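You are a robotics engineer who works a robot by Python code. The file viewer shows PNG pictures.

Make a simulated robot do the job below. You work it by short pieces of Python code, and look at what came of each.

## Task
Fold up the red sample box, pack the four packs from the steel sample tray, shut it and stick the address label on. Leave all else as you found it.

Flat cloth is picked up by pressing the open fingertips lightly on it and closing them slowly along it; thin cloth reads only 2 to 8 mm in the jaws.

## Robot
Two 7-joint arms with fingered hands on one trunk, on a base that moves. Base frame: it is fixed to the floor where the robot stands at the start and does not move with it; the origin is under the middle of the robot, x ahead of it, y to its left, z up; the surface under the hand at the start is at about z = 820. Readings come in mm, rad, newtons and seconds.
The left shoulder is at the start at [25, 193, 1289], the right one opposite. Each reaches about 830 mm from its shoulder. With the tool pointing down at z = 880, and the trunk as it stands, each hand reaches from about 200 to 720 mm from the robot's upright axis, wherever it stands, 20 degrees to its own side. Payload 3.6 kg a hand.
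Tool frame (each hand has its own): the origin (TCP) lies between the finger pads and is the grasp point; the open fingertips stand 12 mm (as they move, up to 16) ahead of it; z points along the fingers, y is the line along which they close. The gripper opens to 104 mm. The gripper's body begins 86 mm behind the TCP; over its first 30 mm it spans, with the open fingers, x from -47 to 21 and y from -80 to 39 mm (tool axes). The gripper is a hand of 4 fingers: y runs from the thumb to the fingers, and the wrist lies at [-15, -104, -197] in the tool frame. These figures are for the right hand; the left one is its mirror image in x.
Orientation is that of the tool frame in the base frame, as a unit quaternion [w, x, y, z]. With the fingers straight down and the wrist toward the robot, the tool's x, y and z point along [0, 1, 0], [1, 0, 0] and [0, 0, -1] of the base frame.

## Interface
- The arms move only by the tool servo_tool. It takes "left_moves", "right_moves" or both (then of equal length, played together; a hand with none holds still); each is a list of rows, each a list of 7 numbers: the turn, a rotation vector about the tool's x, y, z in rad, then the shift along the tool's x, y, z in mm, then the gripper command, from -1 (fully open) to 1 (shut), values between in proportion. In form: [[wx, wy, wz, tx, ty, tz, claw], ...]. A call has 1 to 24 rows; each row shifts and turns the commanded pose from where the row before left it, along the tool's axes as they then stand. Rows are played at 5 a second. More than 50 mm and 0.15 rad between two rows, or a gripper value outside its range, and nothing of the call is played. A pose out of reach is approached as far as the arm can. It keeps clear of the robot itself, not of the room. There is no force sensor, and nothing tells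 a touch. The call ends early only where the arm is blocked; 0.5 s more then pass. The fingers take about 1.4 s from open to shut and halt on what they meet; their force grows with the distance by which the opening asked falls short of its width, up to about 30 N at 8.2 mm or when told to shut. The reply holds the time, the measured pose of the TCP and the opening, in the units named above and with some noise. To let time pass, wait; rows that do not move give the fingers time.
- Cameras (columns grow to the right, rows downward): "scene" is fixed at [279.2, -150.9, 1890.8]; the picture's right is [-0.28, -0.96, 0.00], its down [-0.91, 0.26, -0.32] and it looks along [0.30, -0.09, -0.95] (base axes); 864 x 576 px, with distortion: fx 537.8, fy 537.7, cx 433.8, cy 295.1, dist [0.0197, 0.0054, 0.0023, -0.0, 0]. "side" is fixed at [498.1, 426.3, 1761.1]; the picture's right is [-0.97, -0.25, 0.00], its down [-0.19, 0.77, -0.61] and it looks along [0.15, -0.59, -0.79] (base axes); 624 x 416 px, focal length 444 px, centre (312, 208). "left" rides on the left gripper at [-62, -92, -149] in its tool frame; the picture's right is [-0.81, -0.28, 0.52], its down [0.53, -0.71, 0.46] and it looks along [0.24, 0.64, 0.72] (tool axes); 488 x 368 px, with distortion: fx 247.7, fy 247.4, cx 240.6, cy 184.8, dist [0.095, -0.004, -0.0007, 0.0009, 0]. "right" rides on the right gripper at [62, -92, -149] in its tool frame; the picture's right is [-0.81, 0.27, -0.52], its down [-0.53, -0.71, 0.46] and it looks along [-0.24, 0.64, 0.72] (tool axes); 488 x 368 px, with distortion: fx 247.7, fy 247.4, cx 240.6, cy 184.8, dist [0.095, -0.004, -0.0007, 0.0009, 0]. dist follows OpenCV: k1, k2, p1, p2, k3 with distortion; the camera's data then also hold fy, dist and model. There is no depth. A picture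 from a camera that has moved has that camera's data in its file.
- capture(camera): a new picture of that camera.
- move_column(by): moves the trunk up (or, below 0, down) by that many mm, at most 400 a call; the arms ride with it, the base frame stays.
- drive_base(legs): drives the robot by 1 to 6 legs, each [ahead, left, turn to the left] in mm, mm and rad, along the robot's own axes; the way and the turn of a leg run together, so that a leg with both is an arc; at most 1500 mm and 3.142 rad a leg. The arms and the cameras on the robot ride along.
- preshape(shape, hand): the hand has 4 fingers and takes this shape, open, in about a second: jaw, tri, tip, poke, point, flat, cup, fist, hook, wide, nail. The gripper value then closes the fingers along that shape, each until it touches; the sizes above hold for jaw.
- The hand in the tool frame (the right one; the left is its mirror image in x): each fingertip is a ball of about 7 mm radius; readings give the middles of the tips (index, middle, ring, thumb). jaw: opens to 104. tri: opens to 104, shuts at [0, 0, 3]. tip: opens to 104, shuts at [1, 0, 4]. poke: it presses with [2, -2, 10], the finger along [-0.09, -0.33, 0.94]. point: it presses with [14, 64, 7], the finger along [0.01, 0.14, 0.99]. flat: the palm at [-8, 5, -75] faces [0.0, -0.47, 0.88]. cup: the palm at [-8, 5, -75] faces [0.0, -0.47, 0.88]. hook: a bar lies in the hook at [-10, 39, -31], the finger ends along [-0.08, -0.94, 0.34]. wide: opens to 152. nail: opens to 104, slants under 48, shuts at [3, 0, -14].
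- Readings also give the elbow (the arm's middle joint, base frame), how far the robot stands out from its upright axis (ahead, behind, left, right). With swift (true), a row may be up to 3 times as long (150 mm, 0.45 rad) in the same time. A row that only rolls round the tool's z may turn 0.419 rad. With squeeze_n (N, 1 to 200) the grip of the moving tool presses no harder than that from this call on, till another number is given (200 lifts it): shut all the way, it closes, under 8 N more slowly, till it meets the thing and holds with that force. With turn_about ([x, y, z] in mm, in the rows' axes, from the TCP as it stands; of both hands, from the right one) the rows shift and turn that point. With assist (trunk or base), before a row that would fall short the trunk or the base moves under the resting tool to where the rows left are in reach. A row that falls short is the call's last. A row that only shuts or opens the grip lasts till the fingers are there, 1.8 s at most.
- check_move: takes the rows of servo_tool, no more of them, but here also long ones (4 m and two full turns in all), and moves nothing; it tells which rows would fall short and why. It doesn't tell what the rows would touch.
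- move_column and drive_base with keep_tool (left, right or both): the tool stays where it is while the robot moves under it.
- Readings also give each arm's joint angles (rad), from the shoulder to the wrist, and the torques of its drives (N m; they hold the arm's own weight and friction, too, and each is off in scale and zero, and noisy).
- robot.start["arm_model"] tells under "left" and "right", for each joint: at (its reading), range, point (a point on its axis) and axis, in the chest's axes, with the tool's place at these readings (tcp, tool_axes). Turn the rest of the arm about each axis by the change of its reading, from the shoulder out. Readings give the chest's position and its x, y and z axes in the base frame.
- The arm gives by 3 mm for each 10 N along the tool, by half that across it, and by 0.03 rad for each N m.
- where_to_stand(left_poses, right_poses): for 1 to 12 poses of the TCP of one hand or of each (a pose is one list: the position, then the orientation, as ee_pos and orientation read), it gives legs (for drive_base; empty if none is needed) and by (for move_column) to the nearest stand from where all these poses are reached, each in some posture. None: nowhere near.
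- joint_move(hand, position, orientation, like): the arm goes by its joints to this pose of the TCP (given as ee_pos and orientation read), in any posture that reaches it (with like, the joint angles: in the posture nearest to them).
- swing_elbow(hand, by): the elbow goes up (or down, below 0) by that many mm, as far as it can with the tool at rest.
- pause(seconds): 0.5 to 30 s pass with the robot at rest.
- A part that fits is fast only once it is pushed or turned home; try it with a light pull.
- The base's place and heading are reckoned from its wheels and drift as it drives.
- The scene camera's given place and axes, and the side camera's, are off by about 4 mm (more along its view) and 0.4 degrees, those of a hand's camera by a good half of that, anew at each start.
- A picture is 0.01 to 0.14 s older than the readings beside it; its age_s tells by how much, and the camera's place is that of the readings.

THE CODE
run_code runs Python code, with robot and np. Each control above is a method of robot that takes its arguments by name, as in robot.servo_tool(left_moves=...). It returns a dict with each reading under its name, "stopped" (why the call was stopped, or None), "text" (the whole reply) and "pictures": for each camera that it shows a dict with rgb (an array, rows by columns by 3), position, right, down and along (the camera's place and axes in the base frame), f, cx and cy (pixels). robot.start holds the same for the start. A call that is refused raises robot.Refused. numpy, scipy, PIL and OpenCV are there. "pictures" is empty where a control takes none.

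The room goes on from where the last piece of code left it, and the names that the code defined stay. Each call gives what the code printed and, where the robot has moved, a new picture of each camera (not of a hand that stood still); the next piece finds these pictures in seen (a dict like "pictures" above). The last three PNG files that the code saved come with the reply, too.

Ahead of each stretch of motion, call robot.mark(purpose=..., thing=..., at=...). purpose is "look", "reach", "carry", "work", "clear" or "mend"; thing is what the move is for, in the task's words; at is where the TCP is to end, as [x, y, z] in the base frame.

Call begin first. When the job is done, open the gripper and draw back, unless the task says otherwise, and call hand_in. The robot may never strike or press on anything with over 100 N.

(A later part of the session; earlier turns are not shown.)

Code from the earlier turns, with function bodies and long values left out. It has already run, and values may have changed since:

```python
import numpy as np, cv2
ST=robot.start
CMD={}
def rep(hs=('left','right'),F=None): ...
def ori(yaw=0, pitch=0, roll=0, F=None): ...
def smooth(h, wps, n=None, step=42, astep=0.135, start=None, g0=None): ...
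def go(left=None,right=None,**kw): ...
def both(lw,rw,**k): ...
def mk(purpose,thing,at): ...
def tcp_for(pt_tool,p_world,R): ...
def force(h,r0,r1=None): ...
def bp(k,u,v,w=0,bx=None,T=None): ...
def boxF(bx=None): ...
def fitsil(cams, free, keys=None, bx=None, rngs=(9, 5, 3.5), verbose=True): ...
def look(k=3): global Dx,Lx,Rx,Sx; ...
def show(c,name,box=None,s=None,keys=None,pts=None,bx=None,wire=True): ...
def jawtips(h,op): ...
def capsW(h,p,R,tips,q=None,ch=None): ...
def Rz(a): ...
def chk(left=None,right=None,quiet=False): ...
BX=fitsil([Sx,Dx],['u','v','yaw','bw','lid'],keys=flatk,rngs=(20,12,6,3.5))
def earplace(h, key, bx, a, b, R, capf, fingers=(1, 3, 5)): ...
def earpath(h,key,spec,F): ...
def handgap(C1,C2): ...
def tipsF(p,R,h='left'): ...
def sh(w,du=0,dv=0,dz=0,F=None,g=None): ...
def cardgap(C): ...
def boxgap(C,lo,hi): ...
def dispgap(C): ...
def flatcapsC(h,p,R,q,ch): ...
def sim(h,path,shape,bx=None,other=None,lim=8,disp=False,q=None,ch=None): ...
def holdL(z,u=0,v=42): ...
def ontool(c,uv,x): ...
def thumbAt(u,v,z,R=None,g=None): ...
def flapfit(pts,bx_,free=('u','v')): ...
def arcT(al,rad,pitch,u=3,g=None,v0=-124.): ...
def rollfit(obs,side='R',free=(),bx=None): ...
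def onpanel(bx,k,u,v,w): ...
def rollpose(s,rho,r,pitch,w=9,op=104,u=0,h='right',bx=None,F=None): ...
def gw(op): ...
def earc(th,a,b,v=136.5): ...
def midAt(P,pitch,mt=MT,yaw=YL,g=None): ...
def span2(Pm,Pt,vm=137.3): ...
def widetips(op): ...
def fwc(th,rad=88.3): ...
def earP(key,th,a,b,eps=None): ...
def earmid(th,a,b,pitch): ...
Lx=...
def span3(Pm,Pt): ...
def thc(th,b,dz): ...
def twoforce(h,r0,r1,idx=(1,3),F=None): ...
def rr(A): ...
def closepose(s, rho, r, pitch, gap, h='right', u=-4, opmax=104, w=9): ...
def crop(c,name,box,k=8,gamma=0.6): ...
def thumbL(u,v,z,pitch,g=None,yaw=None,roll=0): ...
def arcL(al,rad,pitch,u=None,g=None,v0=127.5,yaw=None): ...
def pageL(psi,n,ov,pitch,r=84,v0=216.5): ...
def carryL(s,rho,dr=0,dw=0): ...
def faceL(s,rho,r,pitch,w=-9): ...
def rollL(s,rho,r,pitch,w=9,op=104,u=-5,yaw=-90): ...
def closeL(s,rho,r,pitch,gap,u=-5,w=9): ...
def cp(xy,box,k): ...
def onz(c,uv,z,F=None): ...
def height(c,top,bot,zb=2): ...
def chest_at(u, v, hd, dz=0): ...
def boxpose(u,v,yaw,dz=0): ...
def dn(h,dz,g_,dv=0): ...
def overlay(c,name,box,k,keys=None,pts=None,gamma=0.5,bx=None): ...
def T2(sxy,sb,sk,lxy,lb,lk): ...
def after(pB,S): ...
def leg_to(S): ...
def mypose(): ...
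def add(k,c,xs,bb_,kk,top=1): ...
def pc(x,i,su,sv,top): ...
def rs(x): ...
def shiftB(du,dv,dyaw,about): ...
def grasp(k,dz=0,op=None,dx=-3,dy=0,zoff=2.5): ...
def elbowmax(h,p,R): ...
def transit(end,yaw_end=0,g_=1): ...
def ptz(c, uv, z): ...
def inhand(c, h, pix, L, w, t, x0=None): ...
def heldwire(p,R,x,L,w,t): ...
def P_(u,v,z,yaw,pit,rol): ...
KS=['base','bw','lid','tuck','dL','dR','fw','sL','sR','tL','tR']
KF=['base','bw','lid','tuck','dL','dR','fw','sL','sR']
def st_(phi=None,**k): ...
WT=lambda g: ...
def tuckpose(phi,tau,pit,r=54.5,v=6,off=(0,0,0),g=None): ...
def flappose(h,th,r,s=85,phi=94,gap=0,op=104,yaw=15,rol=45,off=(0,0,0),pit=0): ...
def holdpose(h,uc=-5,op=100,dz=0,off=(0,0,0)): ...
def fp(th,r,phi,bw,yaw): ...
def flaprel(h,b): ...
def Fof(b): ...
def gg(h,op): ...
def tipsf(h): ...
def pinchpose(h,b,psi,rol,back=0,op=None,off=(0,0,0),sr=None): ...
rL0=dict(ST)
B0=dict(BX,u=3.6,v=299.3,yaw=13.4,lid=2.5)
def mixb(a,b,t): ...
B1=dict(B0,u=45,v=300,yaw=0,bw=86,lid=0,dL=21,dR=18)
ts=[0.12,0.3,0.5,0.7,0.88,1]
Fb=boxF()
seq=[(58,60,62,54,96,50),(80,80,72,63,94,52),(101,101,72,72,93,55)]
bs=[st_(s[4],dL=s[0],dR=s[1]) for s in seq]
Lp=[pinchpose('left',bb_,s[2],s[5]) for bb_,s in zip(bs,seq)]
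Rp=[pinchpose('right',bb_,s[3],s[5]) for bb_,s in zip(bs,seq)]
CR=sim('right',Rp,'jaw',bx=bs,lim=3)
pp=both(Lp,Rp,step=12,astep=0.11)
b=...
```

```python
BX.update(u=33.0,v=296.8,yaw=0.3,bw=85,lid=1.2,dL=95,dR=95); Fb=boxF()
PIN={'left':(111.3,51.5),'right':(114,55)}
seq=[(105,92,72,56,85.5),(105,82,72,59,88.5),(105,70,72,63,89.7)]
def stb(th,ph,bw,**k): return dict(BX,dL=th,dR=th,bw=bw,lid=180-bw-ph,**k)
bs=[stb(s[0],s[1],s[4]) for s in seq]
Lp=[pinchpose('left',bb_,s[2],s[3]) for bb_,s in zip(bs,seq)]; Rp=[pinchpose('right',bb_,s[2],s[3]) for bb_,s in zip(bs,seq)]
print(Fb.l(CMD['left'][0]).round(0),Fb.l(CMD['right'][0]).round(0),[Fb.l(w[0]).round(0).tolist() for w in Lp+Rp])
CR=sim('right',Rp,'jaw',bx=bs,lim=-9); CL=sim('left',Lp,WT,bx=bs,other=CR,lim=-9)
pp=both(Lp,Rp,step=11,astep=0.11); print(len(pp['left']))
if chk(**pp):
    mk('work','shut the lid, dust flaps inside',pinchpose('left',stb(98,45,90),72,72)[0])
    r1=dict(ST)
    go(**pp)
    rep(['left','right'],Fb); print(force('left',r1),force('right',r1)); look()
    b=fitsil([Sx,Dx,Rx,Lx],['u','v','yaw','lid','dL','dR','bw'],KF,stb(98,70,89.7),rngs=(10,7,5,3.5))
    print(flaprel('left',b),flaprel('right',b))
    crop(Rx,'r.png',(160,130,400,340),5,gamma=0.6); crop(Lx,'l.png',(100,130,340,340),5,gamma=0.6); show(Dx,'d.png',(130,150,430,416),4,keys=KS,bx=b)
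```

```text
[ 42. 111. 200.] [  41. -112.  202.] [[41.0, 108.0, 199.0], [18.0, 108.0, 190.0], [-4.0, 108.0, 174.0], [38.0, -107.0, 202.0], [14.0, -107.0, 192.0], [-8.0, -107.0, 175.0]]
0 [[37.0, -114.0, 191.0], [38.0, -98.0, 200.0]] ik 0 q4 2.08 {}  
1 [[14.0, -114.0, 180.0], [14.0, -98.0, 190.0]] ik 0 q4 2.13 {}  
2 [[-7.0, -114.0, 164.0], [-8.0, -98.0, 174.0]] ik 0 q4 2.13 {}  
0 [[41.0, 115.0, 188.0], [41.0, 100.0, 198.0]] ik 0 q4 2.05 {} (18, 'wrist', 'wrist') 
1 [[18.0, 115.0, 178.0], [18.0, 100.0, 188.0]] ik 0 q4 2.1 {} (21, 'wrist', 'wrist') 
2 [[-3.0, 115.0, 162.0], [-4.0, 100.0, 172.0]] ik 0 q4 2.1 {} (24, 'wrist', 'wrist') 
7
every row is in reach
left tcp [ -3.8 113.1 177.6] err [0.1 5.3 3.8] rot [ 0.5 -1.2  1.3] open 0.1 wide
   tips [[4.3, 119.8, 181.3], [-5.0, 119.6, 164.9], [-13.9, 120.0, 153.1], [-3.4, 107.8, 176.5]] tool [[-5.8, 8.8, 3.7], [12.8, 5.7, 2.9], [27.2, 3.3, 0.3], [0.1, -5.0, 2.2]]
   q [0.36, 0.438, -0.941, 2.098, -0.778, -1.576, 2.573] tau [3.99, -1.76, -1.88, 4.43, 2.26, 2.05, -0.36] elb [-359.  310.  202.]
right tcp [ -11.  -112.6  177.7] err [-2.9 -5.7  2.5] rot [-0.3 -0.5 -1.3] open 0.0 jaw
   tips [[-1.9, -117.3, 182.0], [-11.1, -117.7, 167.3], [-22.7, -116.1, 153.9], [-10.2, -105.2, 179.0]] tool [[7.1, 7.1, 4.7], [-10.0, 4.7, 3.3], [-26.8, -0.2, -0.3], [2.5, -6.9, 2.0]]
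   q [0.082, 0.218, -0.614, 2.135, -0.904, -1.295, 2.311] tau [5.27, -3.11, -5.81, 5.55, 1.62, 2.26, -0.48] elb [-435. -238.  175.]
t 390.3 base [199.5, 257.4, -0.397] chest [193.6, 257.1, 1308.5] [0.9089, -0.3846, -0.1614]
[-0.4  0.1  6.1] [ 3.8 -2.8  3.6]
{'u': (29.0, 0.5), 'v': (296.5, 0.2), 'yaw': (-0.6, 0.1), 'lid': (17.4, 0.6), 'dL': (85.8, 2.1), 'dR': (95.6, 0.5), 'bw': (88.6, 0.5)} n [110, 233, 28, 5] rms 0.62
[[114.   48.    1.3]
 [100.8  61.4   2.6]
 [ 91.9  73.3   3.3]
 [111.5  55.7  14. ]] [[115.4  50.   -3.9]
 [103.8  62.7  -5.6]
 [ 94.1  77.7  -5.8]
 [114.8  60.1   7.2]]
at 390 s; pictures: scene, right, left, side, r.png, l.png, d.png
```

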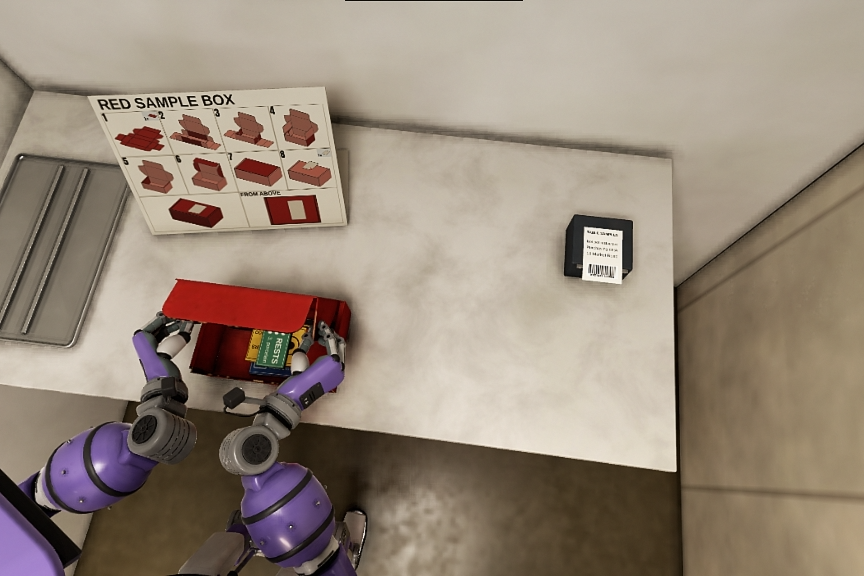

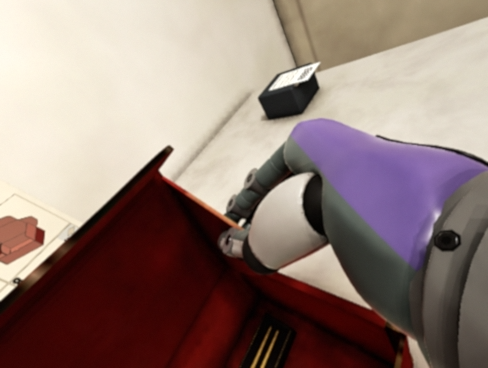

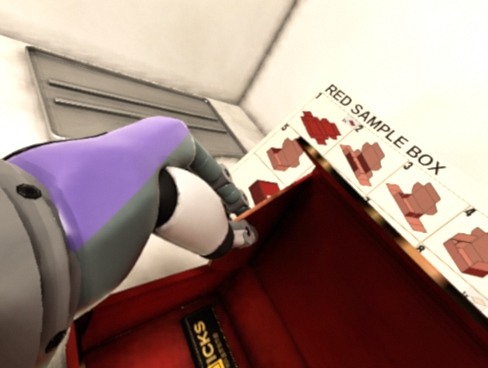

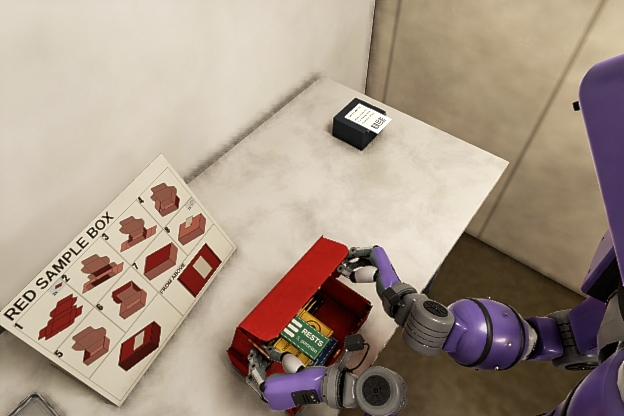

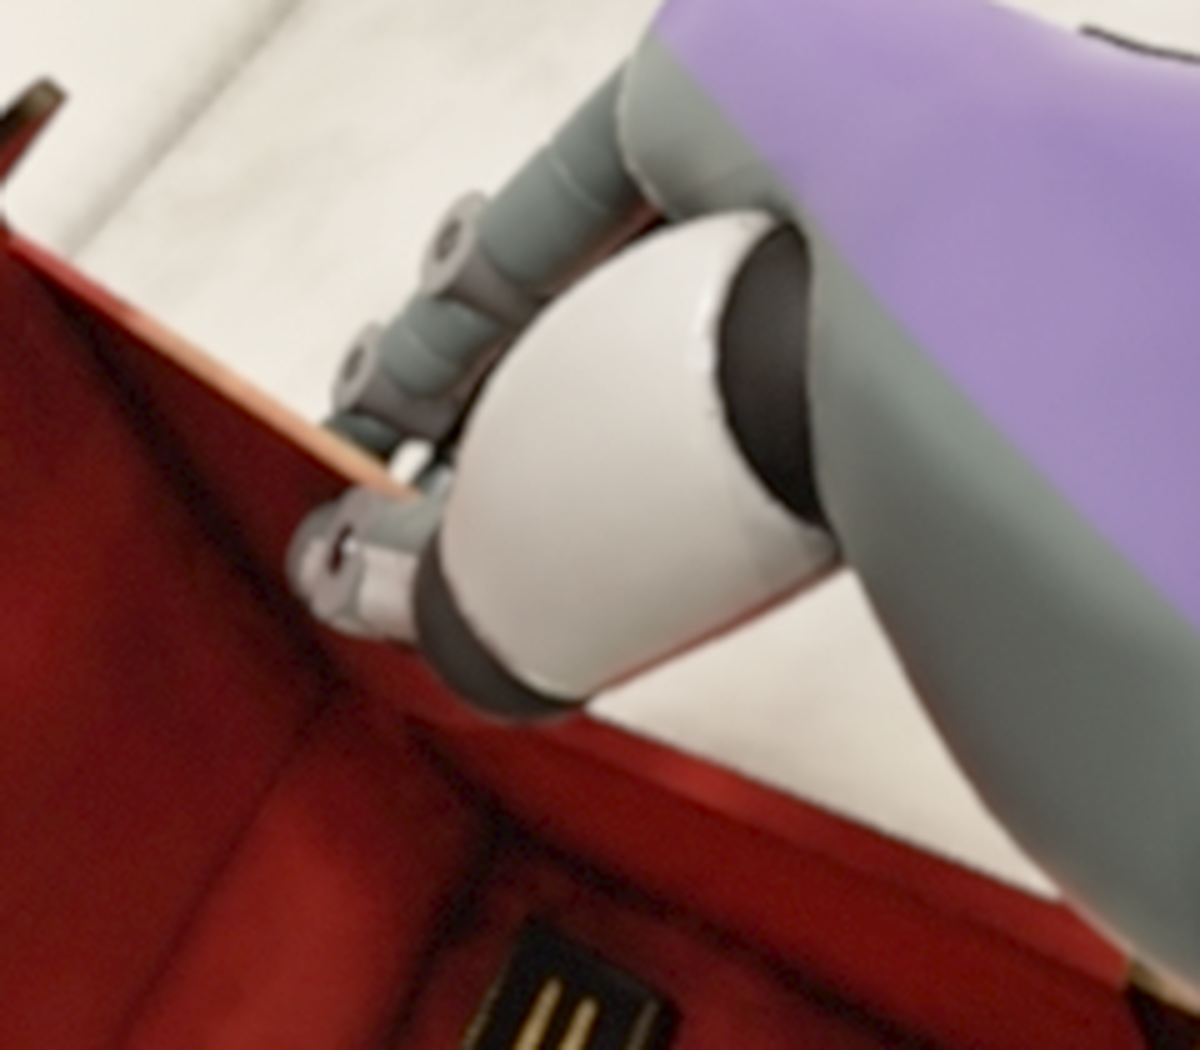

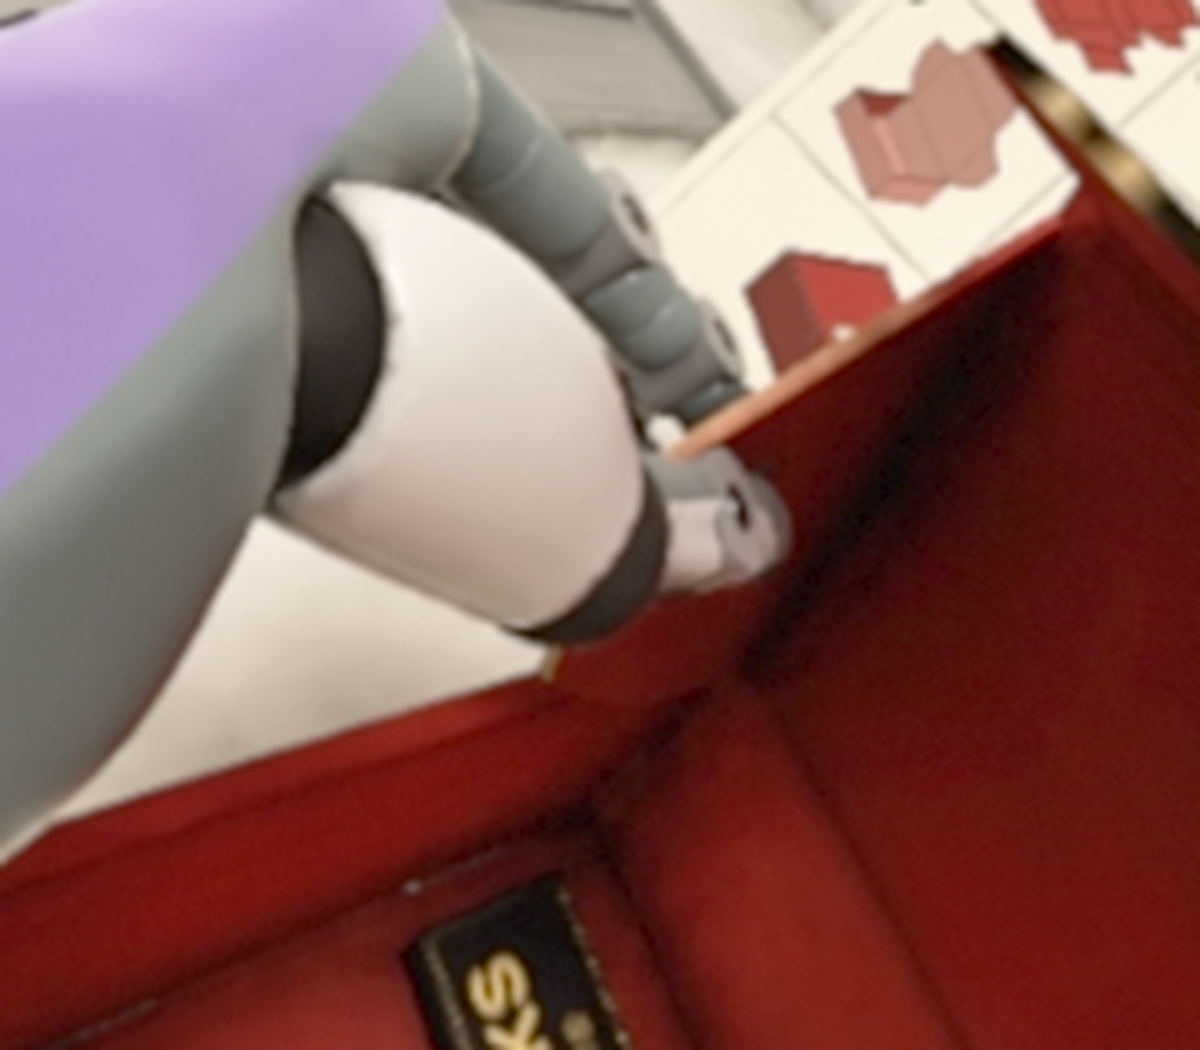

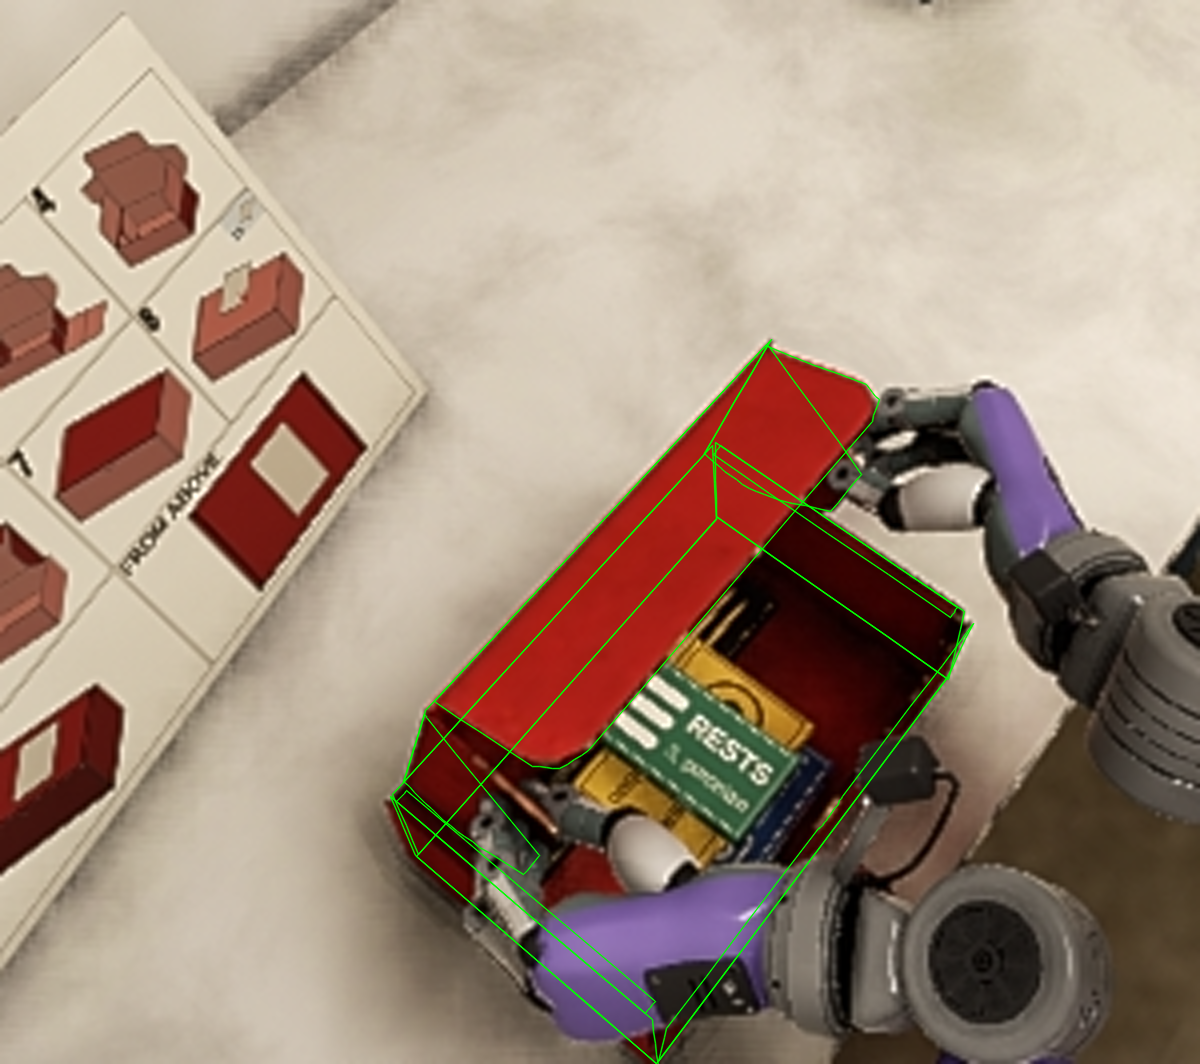

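```python
BX.update(u=29.5,v=296.6,yaw=-0.4,bw=89,lid=17,dL=96,dR=96); Fb=boxF()
PIN={'left':(111.8,53),'right':(114.5,56)}
seq=[(104,62,73,67,89.5),(103,53,74,71,89.7),(101,44,74,75,89.7)]
bs=[stb(s[0],s[1],s[4]) for s in seq]
Lp=[pinchpose('left',bb_,s[2],s[3]) for bb_,s in zip(bs,seq)]; Rp=[pinchpose('right',bb_,s[2],s[3]) for bb_,s in zip(bs,seq)]
print(Fb.l(CMD['left'][0]).round(0),Fb.l(CMD['right'][0]).round(0),[Fb.l(w[0]).round(0).tolist() for w in Lp+Rp])
CR=sim('right',Rp,'jaw',bx=bs,lim=14); CL=sim('left',Lp,WT,bx=bs,other=CR,lim=14)
pp=both(Lp,Rp,step=11,astep=0.11); print(len(pp['left']))
if chk(**pp):
    go(**pp)
    rep(['left','right'],Fb); print(force('left',r1),force('right',r1)); look()
    b=fitsil([Sx,Dx,Rx,Lx],['u','v','yaw','lid','tuck'],KF,stb(96,47,89.7),rngs=(10,7,5,3.5))
    print(flaprel('left',b),flaprel('right',b))
    crop(Rx,'r.png',(160,130,400,340),5,gamma=0.6); crop(Lx,'l.png',(100,130,340,340),5,gamma=0.6); show(Dx,'d.png',(130,150,430,416),4,keys=KS,bx=b)
```

```text
[ -2. 108. 174.] [  -3. -107.  175.] [[-17.0, 108.0, 161.0], [-28.0, 109.0, 144.0], [-36.0, 111.0, 126.0], [-21.0, -108.0, 162.0], [-32.0, -109.0, 145.0], [-40.0, -110.0, 126.0]]
0 [[-19.0, -114.0, 150.0], [-20.0, -99.0, 161.0]] ik 0 q4 2.09 {'dR/i2': -4, 'dR/m2': 1, 'dR/r2': 9, 'dR/t1': -1, 'dR/t2': -5}  
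1 [[-30.0, -115.0, 133.0], [-31.0, -100.0, 144.0]] ik 0 q4 2.02 {'dR/i2': -3, 'dR/m2': 1, 'dR/r2': 8, 'dR/t1': 1, 'dR/t2': -5}  
2 [[-37.0, -117.0, 114.0], [-39.0, -102.0, 125.0]] ik 0 q4 1.94 {'efR/r2': 7, 'dR/i2': -3, 'dR/m2': 1, 'dR/r2': 7, 'dR/t1': 2, 'dR/t2': -4, 'sR/r2': 4, 'tR/r2': 3, 'iR/r2': 3}  
0 [[-15.0, 115.0, 149.0], [-16.0, 101.0, 159.0]] ik 0 q4 2.07 {'dL/i2': -3, 'dL/m2': 1, 'dL/r2': 8, 'dL/t1': -3, 'dL/t2': -6} (21, 'wrist', 'wrist') 
1 [[-26.0, 116.0, 133.0], [-27.0, 102.0, 143.0]] ik 0 q4 2.01 {'dL/i2': -3, 'dL/m2': 1, 'dL/r2': 7, 'dL/t1': -1, 'dL/t2': -5} (18, 'wrist', 'wrist') 
2 [[-33.0, 117.0, 114.0], [-35.0, 104.0, 125.0]] ik 0 q4 1.92 {'efL/r2': 7, 'dL/i2': -3, 'dL/m2': 1, 'dL/r2': 6, 'dL/t1': 0, 'dL/t2': -5, 'sL/r2': 3, 'tL/r2': 2, 'iL/r2': 2} (23, 'wrist', 'wrist') 
7
every row is in reach
left tcp [-36.5 114.1 127.3] err [-0.5  3.1  1.3] rot [ 0.2 -0.7  1.1] open 0.1 wide
   tips [[-30.3, 119.3, 132.8], [-34.0, 119.7, 116.8], [-42.6, 118.4, 100.5], [-35.5, 106.9, 126.1]] tool [[-6.5, 6.6, 3.2], [10.0, 6.0, 3.6], [27.7, 2.4, -0.1], [0.4, -6.8, 3.0]]
   q [0.227, 0.461, -1.035, 1.927, -1.093, -1.463, 2.979] tau [4.88, -1.88, -1.33, 6.45, 0.13, 1.88, -0.38] elb [-397.  309.  196.]
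right tcp [ -41.2 -114.2  128.1] err [-1.2 -3.7  2.4] rot [-0.1 -0.3 -0.8] open 0.0 jaw
   tips [[-34.2, -117.1, 133.5], [-38.5, -118.5, 118.4], [-49.6, -116.2, 102.6], [-41.0, -106.5, 127.2]] tool [[6.8, 4.7, 4.5], [-9.0, 4.9, 3.9], [-26.8, -0.3, -1.8], [-0.3, -7.3, 2.4]]
   q [-0.045, 0.279, -0.702, 1.953, -1.262, -1.171, 2.85] tau [3.39, -0.42, -2.85, 6.31, -0.08, 1.53, -0.41] elb [-468. -262.  179.]
t 392.2 base [199.5, 257.4, -0.397] chest [194.6, 256.1, 1308.1] [0.9083, -0.3845, -0.1646]
[ 9.6 -0.6 -4.7] [14.5  2.  -3.5]
{'u': (28.6, 0.2), 'v': (296.3, 0.3), 'yaw': (-1.1, 0.1), 'lid': (44.3, 0.0), 'tuck': (57.9, 0.6)} n [128, 173, 12, 35] rms 0.63
[[113.   47.8  -6.2]
 [104.   61.6  -8.1]
 [ 98.3  79.1  -8.5]
 [111.8  57.4   5.3]] [[114.3  48.4  -4.3]
 [106.5  61.8  -7.2]
 [102.8  80.8  -6.9]
 [114.6  58.8   5.2]]
at 392 s; pictures: scene, right, left, side, r.png, l.png, d.png
```

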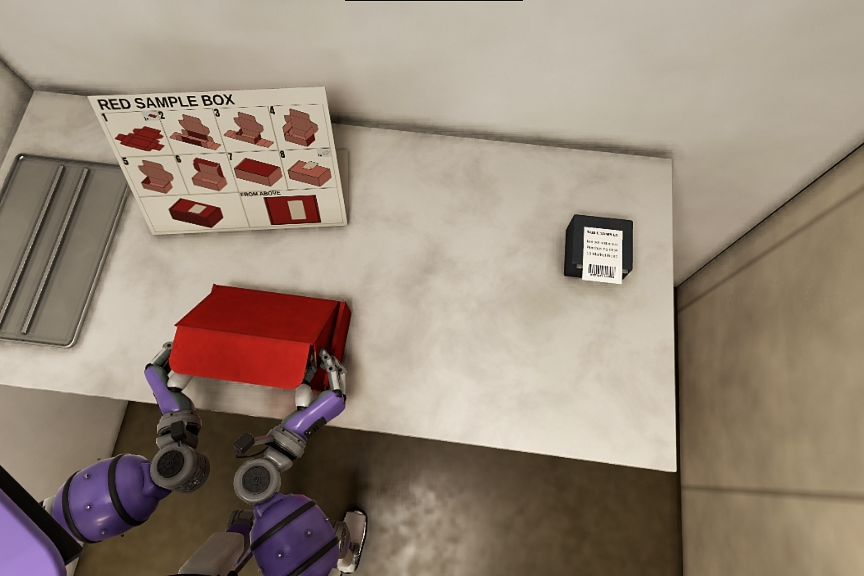

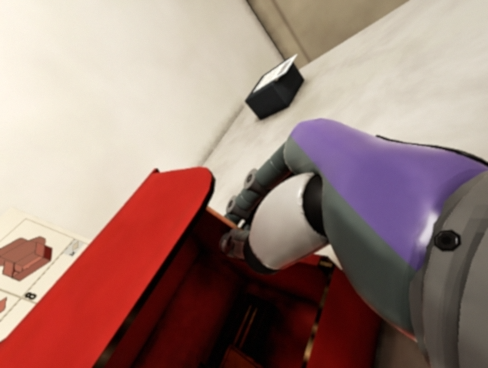

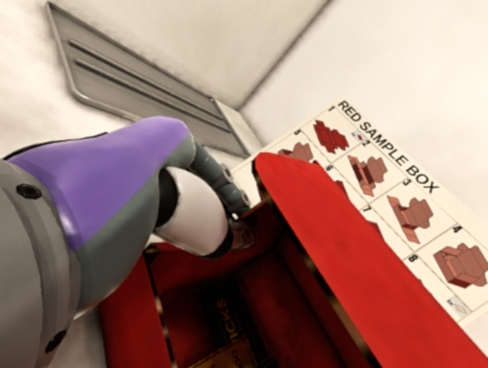

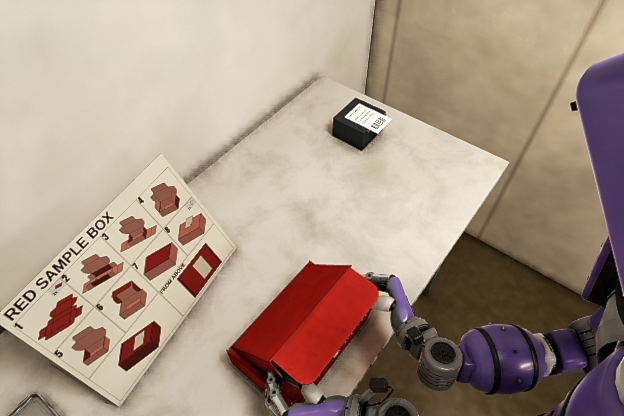

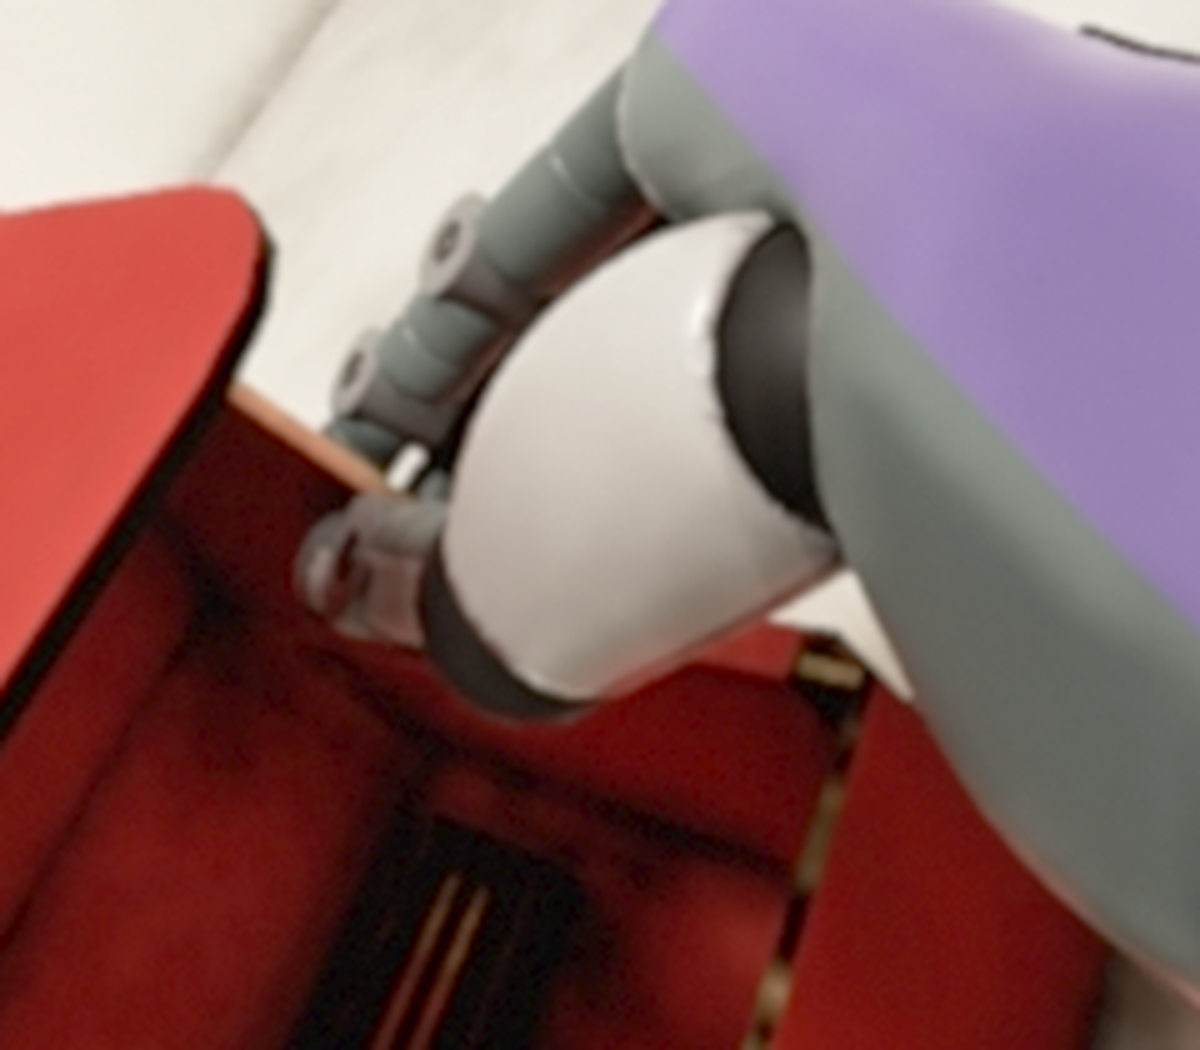

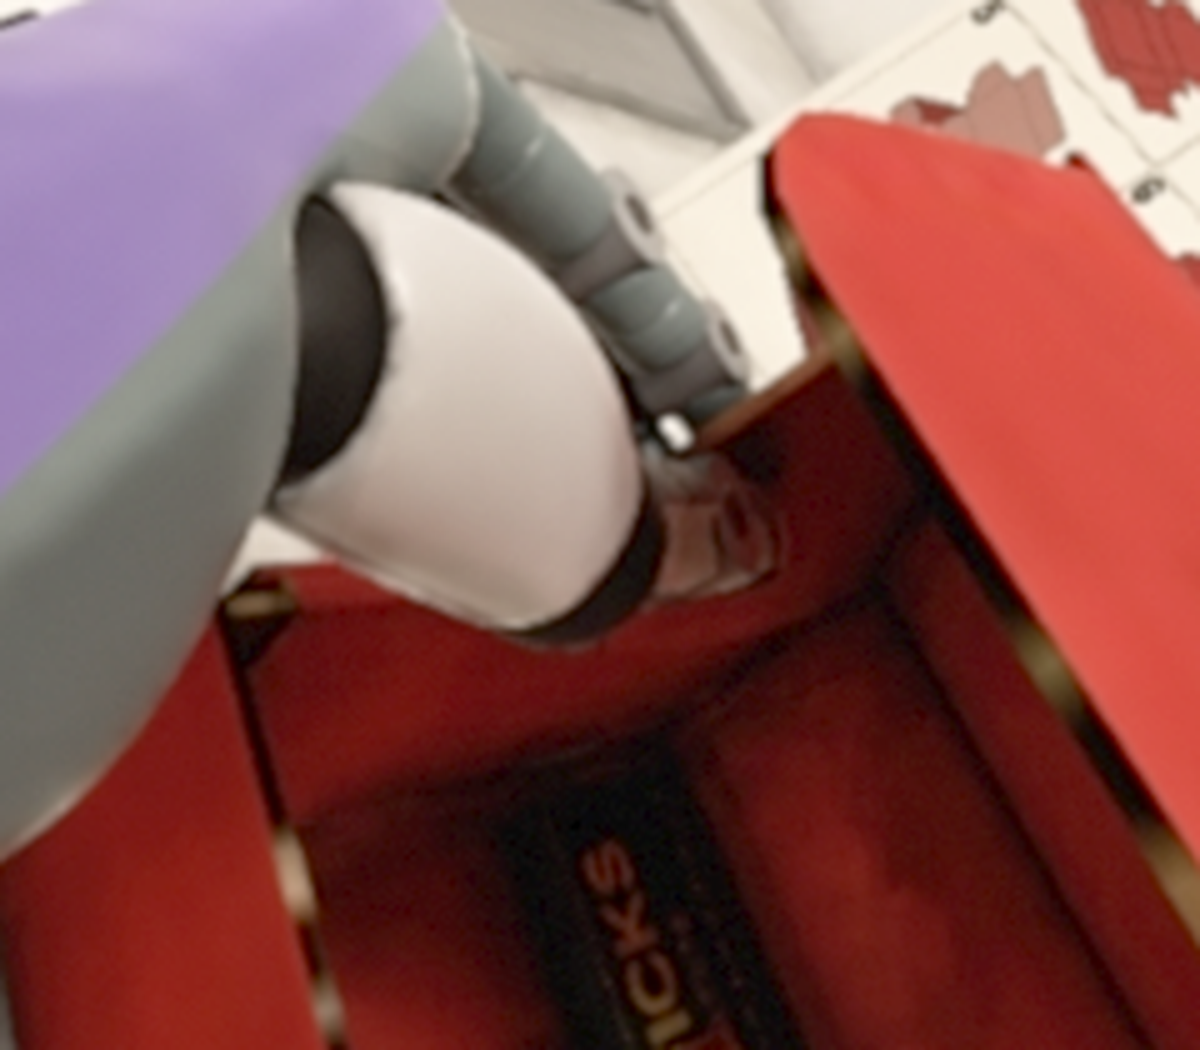

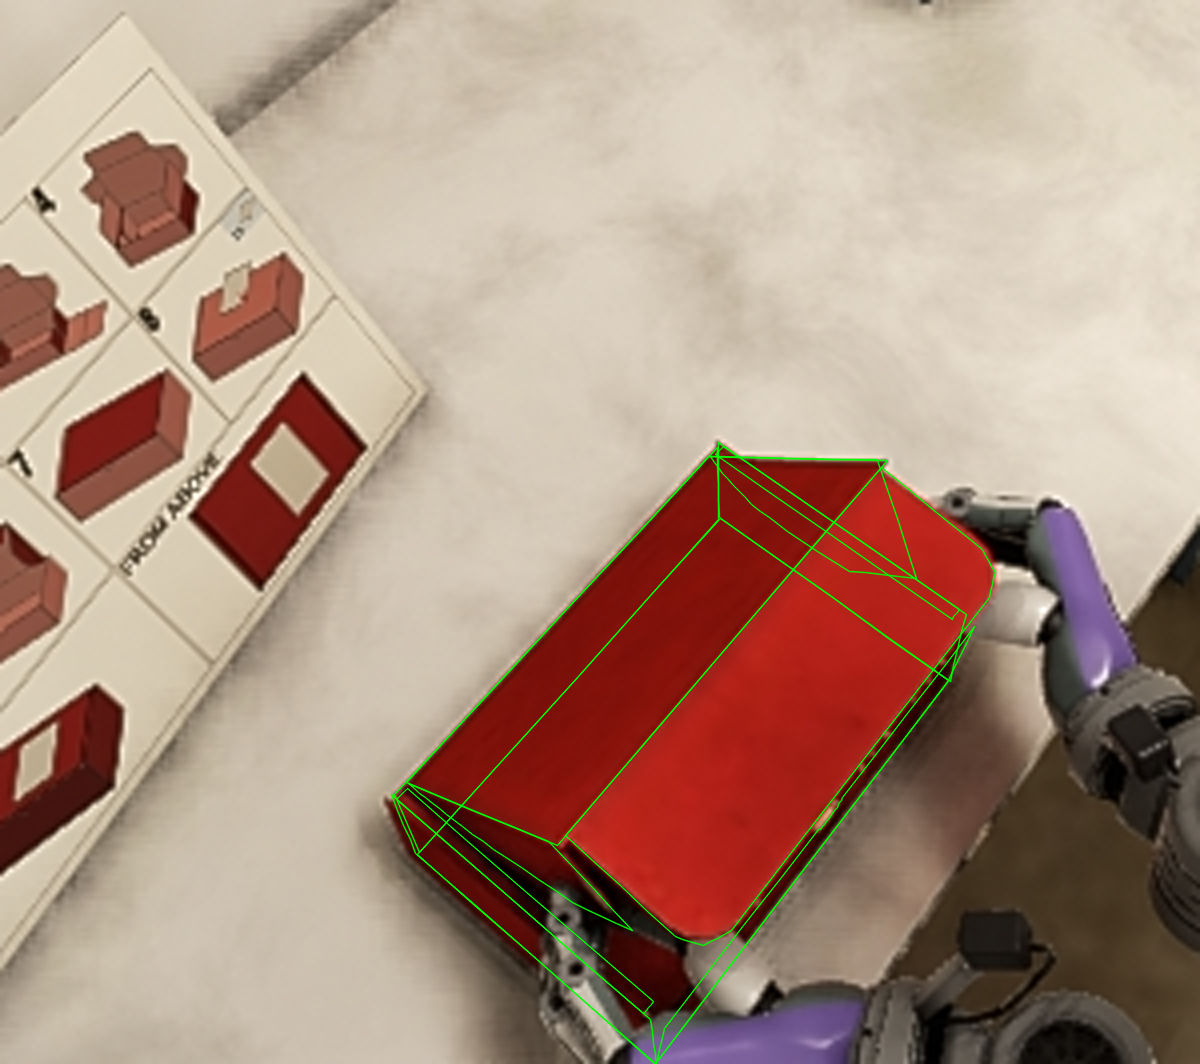

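```python
BX.update(u=28.8,v=296.4,yaw=-1.0,bw=89.7,lid=44.3,dL=90,dR=90,tuck=55); Fb=boxF()
from scipy.optimize import brentq
def stc(ph,tau,bw=89.7): return dict(BX,bw=bw,lid=180-bw-ph,tuck=tau)
def cgpose(b,d=48,op=58,v=-30,gT=0,gF=0,off=(0,0,0),verbose=False):
    F_=Fof(b); tt=widetips(op); a=tt[1]-tt[3]; D=np.hypot(a[1],a[2]); T=bp('tuck',327+d,v,-8.5-gT,bx=b)
    f=lambda s: np.linalg.norm(bp('lid',165.5+s,v,-8.5-gF,bx=b)-T)-D
    s=brentq(f,40,175); Fp=bp('lid',165.5+s,v,-8.5-gF,bx=b); dd=(Fp-T)@F_.R
    pit=np.degrees(np.arctan2(dd[2],dd[0])+np.arctan2(a[2],a[1]))
    R=ori(0,pit,0,F_)
    if verbose: print('s',round(s),'pitch',round(pit,1),'T',F_.l(T).round(0),'F',F_.l(Fp).round(0),'tip',F_.l(bp('tuck',404,0,bx=b)).round(1))
    return (tcp_for(tt[3],T,R)+F_.R@np.array(off,float),R,gw(op))
for ph,ta in [(46,55),(46,80),(44,104),(30,107),(22.5,107)]: cgpose(stc(ph,ta),verbose=True)
pl,Rl=CMD['left']; pr,Rr=CMD['right']
c0=cgpose(stc(46,55),op=68,gT=3,gF=1)
lw=[(pl+Fb.R@[0,8,1],Rl,gw(26)),(pl+Fb.R@[-58,28,16],ori(70,0,-72,Fb),gw(30)),(Fb.w([-85,200,172]),ori(46,0,-58,Fb),gw(45)),(Fb.w([-20,185,232]),ori(14,-14,-30,Fb),gw(64)),(Fb.w([-22,70,240]),ori(2,-18,-6,Fb),gw(68)),(c0[0]+Fb.R@[4,10,22],c0[1],c0[2]),c0]
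pathL=smooth('left',lw,step=40)
CRnow=capsW('right',pr+Fb.R@[0,-8,0],Rr,jawtips('right',0),np.array(ST['right_joint angles']))
CL=sim('left',pathL,WT,other=[CRnow],lim=12)
chk(left=pathL,right=[(pr+Fb.R@[0,-8,0],Rr,1.0)])
```

```text
s 138 pitch -8.3 T [-78. -30. 202.] F [ -7. -30. 190.] tip [-105.8   -0.   189.1]
s 131 pitch 4.1 T [-74. -30. 181.] F [ -2. -30. 185.] tip [-93.6  -0.  158.1]
s 114 pitch 9.6 T [-65. -30. 160.] F [  6. -30. 171.] tip [-72.2  -0.  130.5]
s 111 pitch 23.3 T [-77. -30. 121.] F [-10. -30. 148.] tip [-74.7   0.   90.7]
s 111 pitch 30.8 T [-80. -30. 100.] F [-17. -30. 135.] tip [-74.1  -0.   70.2]
0 [[-41.0, 146.0, 118.0], [-51.0, 107.0, 129.0]] ik 0 q4 2.0 {'dL/t2': 2} (52, 'wrist', 'wrist') 
1 [[-83.0, 156.0, 128.0], [-95.0, 114.0, 139.0]] ik 0 q4 2.15 {} (79, 'wrist', 'wrist') 
2 [[-88.0, 175.0, 137.0], [-106.0, 131.0, 147.0]] ik 0 q4 2.26 {} (120, 'wrist', 'wrist') 
3 [[-85.0, 197.0, 145.0], [-108.0, 151.0, 155.0]] ik 0 q4 2.34 {} (164, 'wrist', 'wrist') 
4 [[-76.0, 214.0, 153.0], [-107.0, 168.0, 163.0]] ik 0 q4 2.39 {} (204, 'wrist', 'wrist') 
5 [[-66.0, 223.0, 161.0], [-104.0, 178.0, 171.0]] ik 0 q4 2.4 {} (225, 't1', 'wrist') 
6 [[-54.0, 225.0, 171.0], [-98.0, 182.0, 181.0]] ik 0 q4 2.41 {} (232, 't1', 'cam') 
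7 [[-40.0, 226.0, 181.0], [-91.0, 185.0, 192.0]] ik 0 q4 2.39 {} (238, 't1', 'cam') 
8 [[-26.0, 224.0, 191.0], [-82.0, 187.0, 203.0]] ik 0 q4 2.35 {} (244, 't1', 'cam') 
9 [[-13.0, 220.0, 200.0], [-74.0, 187.0, 214.0]] ik 0 q4 2.29 {} (249, 't2', 'cam') 
10 [[-0.0, 214.0, 208.0], [-67.0, 186.0, 225.0]] ik 0 q4 2.22 {} (250, 't2', 'cam') 
11 [[10.0, 205.0, 213.0], [-61.0, 183.0, 233.0]] ik 0 q4 2.14 {} (250, 't2', 'cam') 
12 [[16.0, 193.0, 216.0], [-57.0, 176.0, 239.0]] ik 0 q4 2.08 {} (247, 't2', 'cam') 
13 [[18.0, 169.0, 219.0], [-56.0, 154.0, 243.0]] ik 0 q4 2.07 {} (229, 't2', 'cam') 
14 [[18.0, 134.0, 221.0], [-58.0, 121.0, 247.0]] ik 0 q4 2.05 {} (201, 't2', 'cam') 
15 [[16.0, 95.0, 223.0], [-61.0, 84.0, 250.0]] ik 0 q4 2.0 {} (171, 't2', 'cam') 
16 [[14.0, 58.0, 222.0], [-64.0, 47.0, 248.0]] ik 0 q4 1.96 {} (144, 't2', 'cam') 
17 [[9.0, 16.0, 216.0], [-69.0, 5.0, 239.0]] ik 0 q4 1.93 {} (115, 't2', 'cam') 
18 [[3.0, -13.0, 201.0], [-76.0, -23.0, 223.0]] ik 0 q4 1.89 {} (93, 't1', 'cam') 
19 [[0.0, -19.0, 184.0], [-79.0, -30.0, 205.0]] ik 0 q4 1.88 {'lid/i2': 1, 'lid/m2': 0, 'lid/r2': 3, 'tuck/t2': 2} (83, 't2', 't0') 
every row is in reach
at 392 s; pictures: scene, side
```

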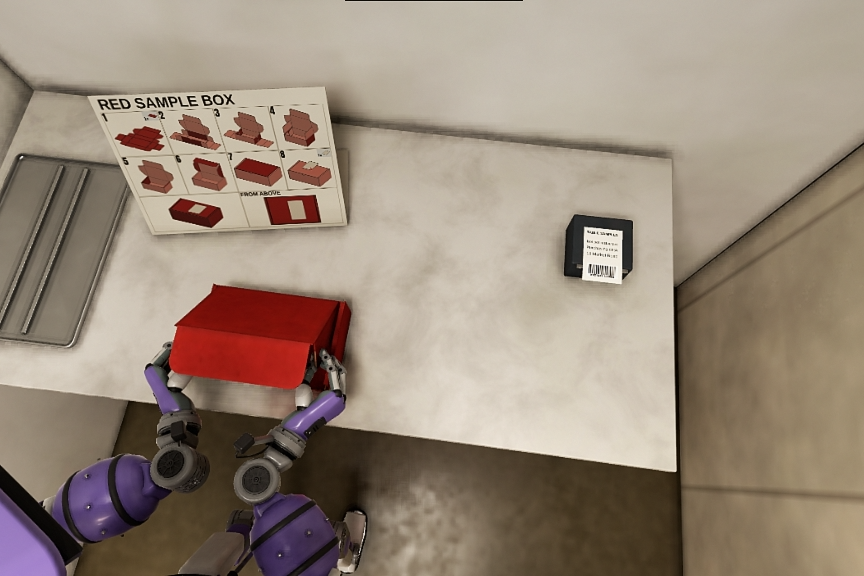

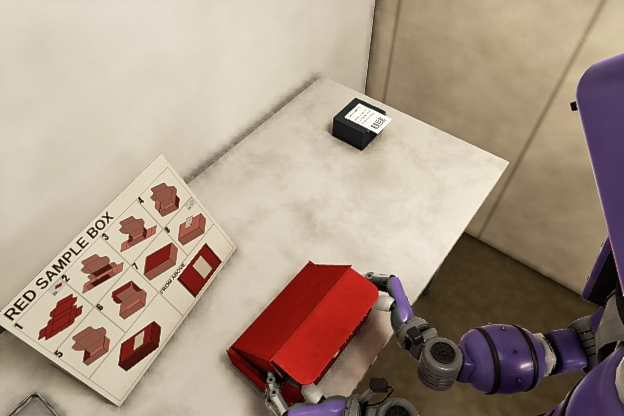

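```python
pl2=pl+Fb.R@[0,8,1]; pr2=pr+Fb.R@[0,-8,1]
lw=[(pl+Fb.R@[-44,10,11],ori(73,0,-74,Fb),gw(26)),(pl+Fb.R@[-66,42,24],ori(66,0,-70,Fb),gw(30)),(Fb.w([-78,200,178]),ori(44,0,-56,Fb),gw(45)),(Fb.w([-20,180,232]),ori(14,-14,-30,Fb),gw(64)),(Fb.w([-22,70,240]),ori(2,-18,-6,Fb),gw(68)),(c0[0]+Fb.R@[4,4,24],c0[1],c0[2])]
pathL=smooth('left',lw,step=40,start=(pl2,Rl),g0=gw(26))
CL=sim('left',pathL,WT,other=[CRnow],lim=12)
if chk(left=[(pl2,Rl,gw(26))]+pathL,right=[(pr2,Rr,1.0)]):
    mk('clear','left dust flap',lw[1][0])
    go(left=[((pl+pl2)/2,Rl,1.0),(pl2,Rl,gw(26))],right=[((pr+pr2)/2,Rr,1.0),(pr2,Rr,1.0)])
    print(ST['left_opening'])
    if ST['left_opening']<18: go(left=[(pl2,Rl,gw(26))]); print(ST['left_opening'])
    mk('reach','lid and tuck flap',pathL[-1][0])
    go(left=pathL)
    rep(['left','right'],Fb); look()
    b=fitsil([Sx,Dx,Rx,Lx],['u','v','yaw','lid','tuck','bw'],KF,BX,rngs=(10,7,5,3.5))
    show(Lx,'l.png',keys=KS,bx=b); show(Rx,'r.png',keys=KS,bx=b); show(Dx,'d.png',(130,150,430,416),4,keys=KS,bx=b)
```

```text
0 [[-57.0, 135.0, 120.0], [-67.0, 96.0, 131.0]] ik 0 q4 2.02 {'dL/i2': 6, 'dL/m2': 7, 'sL/r2': 10, 'tL/r2': 10} (41, 'wrist', 'wrist') 
1 [[-84.0, 154.0, 131.0], [-96.0, 114.0, 142.0]] ik 0 q4 2.17 {} (81, 'wrist', 'wrist') 
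2 [[-94.0, 180.0, 142.0], [-112.0, 138.0, 153.0]] ik 0 q4 2.31 {} (134, 'wrist', 'wrist') 
3 [[-87.0, 198.0, 151.0], [-111.0, 154.0, 161.0]] ik 0 q4 2.38 {} (174, 'wrist', 'wrist') 
4 [[-73.0, 214.0, 159.0], [-104.0, 169.0, 168.0]] ik 0 q4 2.41 {} (210, 'wrist', 'wrist') 
5 [[-59.0, 222.0, 167.0], [-98.0, 178.0, 176.0]] ik 0 q4 2.41 {} (228, 't1', 'cam') 
6 [[-47.0, 224.0, 176.0], [-92.0, 182.0, 186.0]] ik 0 q4 2.4 {} (234, 't1', 'cam') 
7 [[-34.0, 224.0, 185.0], [-85.0, 184.0, 196.0]] ik 0 q4 2.38 {} (240, 't1', 'cam') 
8 [[-20.0, 221.0, 195.0], [-78.0, 185.0, 208.0]] ik 0 q4 2.33 {} (245, 't1', 'cam') 
9 [[-7.0, 215.0, 203.0], [-70.0, 184.0, 218.0]] ik 0 q4 2.27 {} (247, 't2', 'cam') 
10 [[4.0, 207.0, 210.0], [-64.0, 181.0, 228.0]] ik 0 q4 2.2 {} (247, 't2', 'cam') 
11 [[13.0, 196.0, 214.0], [-59.0, 176.0, 236.0]] ik 0 q4 2.12 {} (246, 't2', 'cam') 
12 [[18.0, 180.0, 217.0], [-56.0, 164.0, 241.0]] ik 0 q4 2.08 {} (237, 't2', 'cam') 
13 [[19.0, 152.0, 220.0], [-57.0, 137.0, 245.0]] ik 0 q4 2.07 {} (214, 't2', 'cam') 
14 [[17.0, 115.0, 222.0], [-59.0, 103.0, 248.0]] ik 0 q4 2.04 {} (186, 't2', 'cam') 
15 [[15.0, 79.0, 223.0], [-62.0, 68.0, 250.0]] ik 0 q4 1.97 {} (159, 't2', 'cam') 
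16 [[12.0, 43.0, 220.0], [-66.0, 32.0, 245.0]] ik 0 q4 1.96 {} (132, 't2', 'cam') 
17 [[7.0, 3.0, 212.0], [-72.0, -7.0, 235.0]] ik 0 q4 1.92 {} (106, 't1', 'cam') 
18 [[4.0, -15.0, 208.0], [-75.0, -26.0, 229.0]] ik 0 q4 1.89 {} (95, 't1', 'cam') 
every row is in reach
3.1
25.5
left tcp [-33.8 -26.8 220.1] err [ 0.8 -0.8 -1.3] rot [0.1 0.1 0.2] open 67.1 wide
   tips [[5.2, -32.7, 206.0], [4.9, -15.7, 206.4], [5.6, 1.6, 210.1], [-75.2, -26.5, 227.3]] tool [[-6.0, 41.2, 4.2], [11.0, 40.9, 3.9], [28.3, 40.8, 0.2], [0.5, -41.9, 3.1]]
   q [1.382, 0.323, -1.332, 1.883, 0.876, -1.73, 1.398] tau [14.97, -0.34, 7.16, 3.73, -0.38, 0.12, 0.05] elb [-145.  264.  384.]
right tcp [ -38.3 -119.4  128.6] err [-0.2 -0.7  1.9] rot [ 0.  -0.3 -0.4] open 0.0 jaw
   tips [[-32.6, -121.5, 133.0], [-38.4, -123.6, 116.5], [-46.3, -121.8, 103.1], [-39.4, -110.1, 128.4]] tool [[5.5, 3.6, 3.6], [-12.0, 4.0, 1.9], [-26.8, 0.1, -1.6], [0.2, -9.2, 1.6]]
   q [-0.051, 0.295, -0.691, 1.963, -1.248, -1.157, 2.852] tau [2.91, 0.8, -0.4, 5.61, -0.15, 0.51, -0.17] elb [-465. -270.  185.]
t 398.0 base [199.5, 257.4, -0.397] chest [196.9, 256.7, 1305.7] [0.9082, -0.3843, -0.1659]
{'u': (24.2, 0.3), 'v': (297.8, 0.2), 'yaw': (-1.4, 0.1), 'lid': (49.9, 0.3), 'tuck': (52.6, 0.6), 'bw': (85.5, 0.3)} n [125, 34, 51, 142] rms 0.89
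at 398 s; pictures: scene, right, left, side, l.png, r.png, d.png
```

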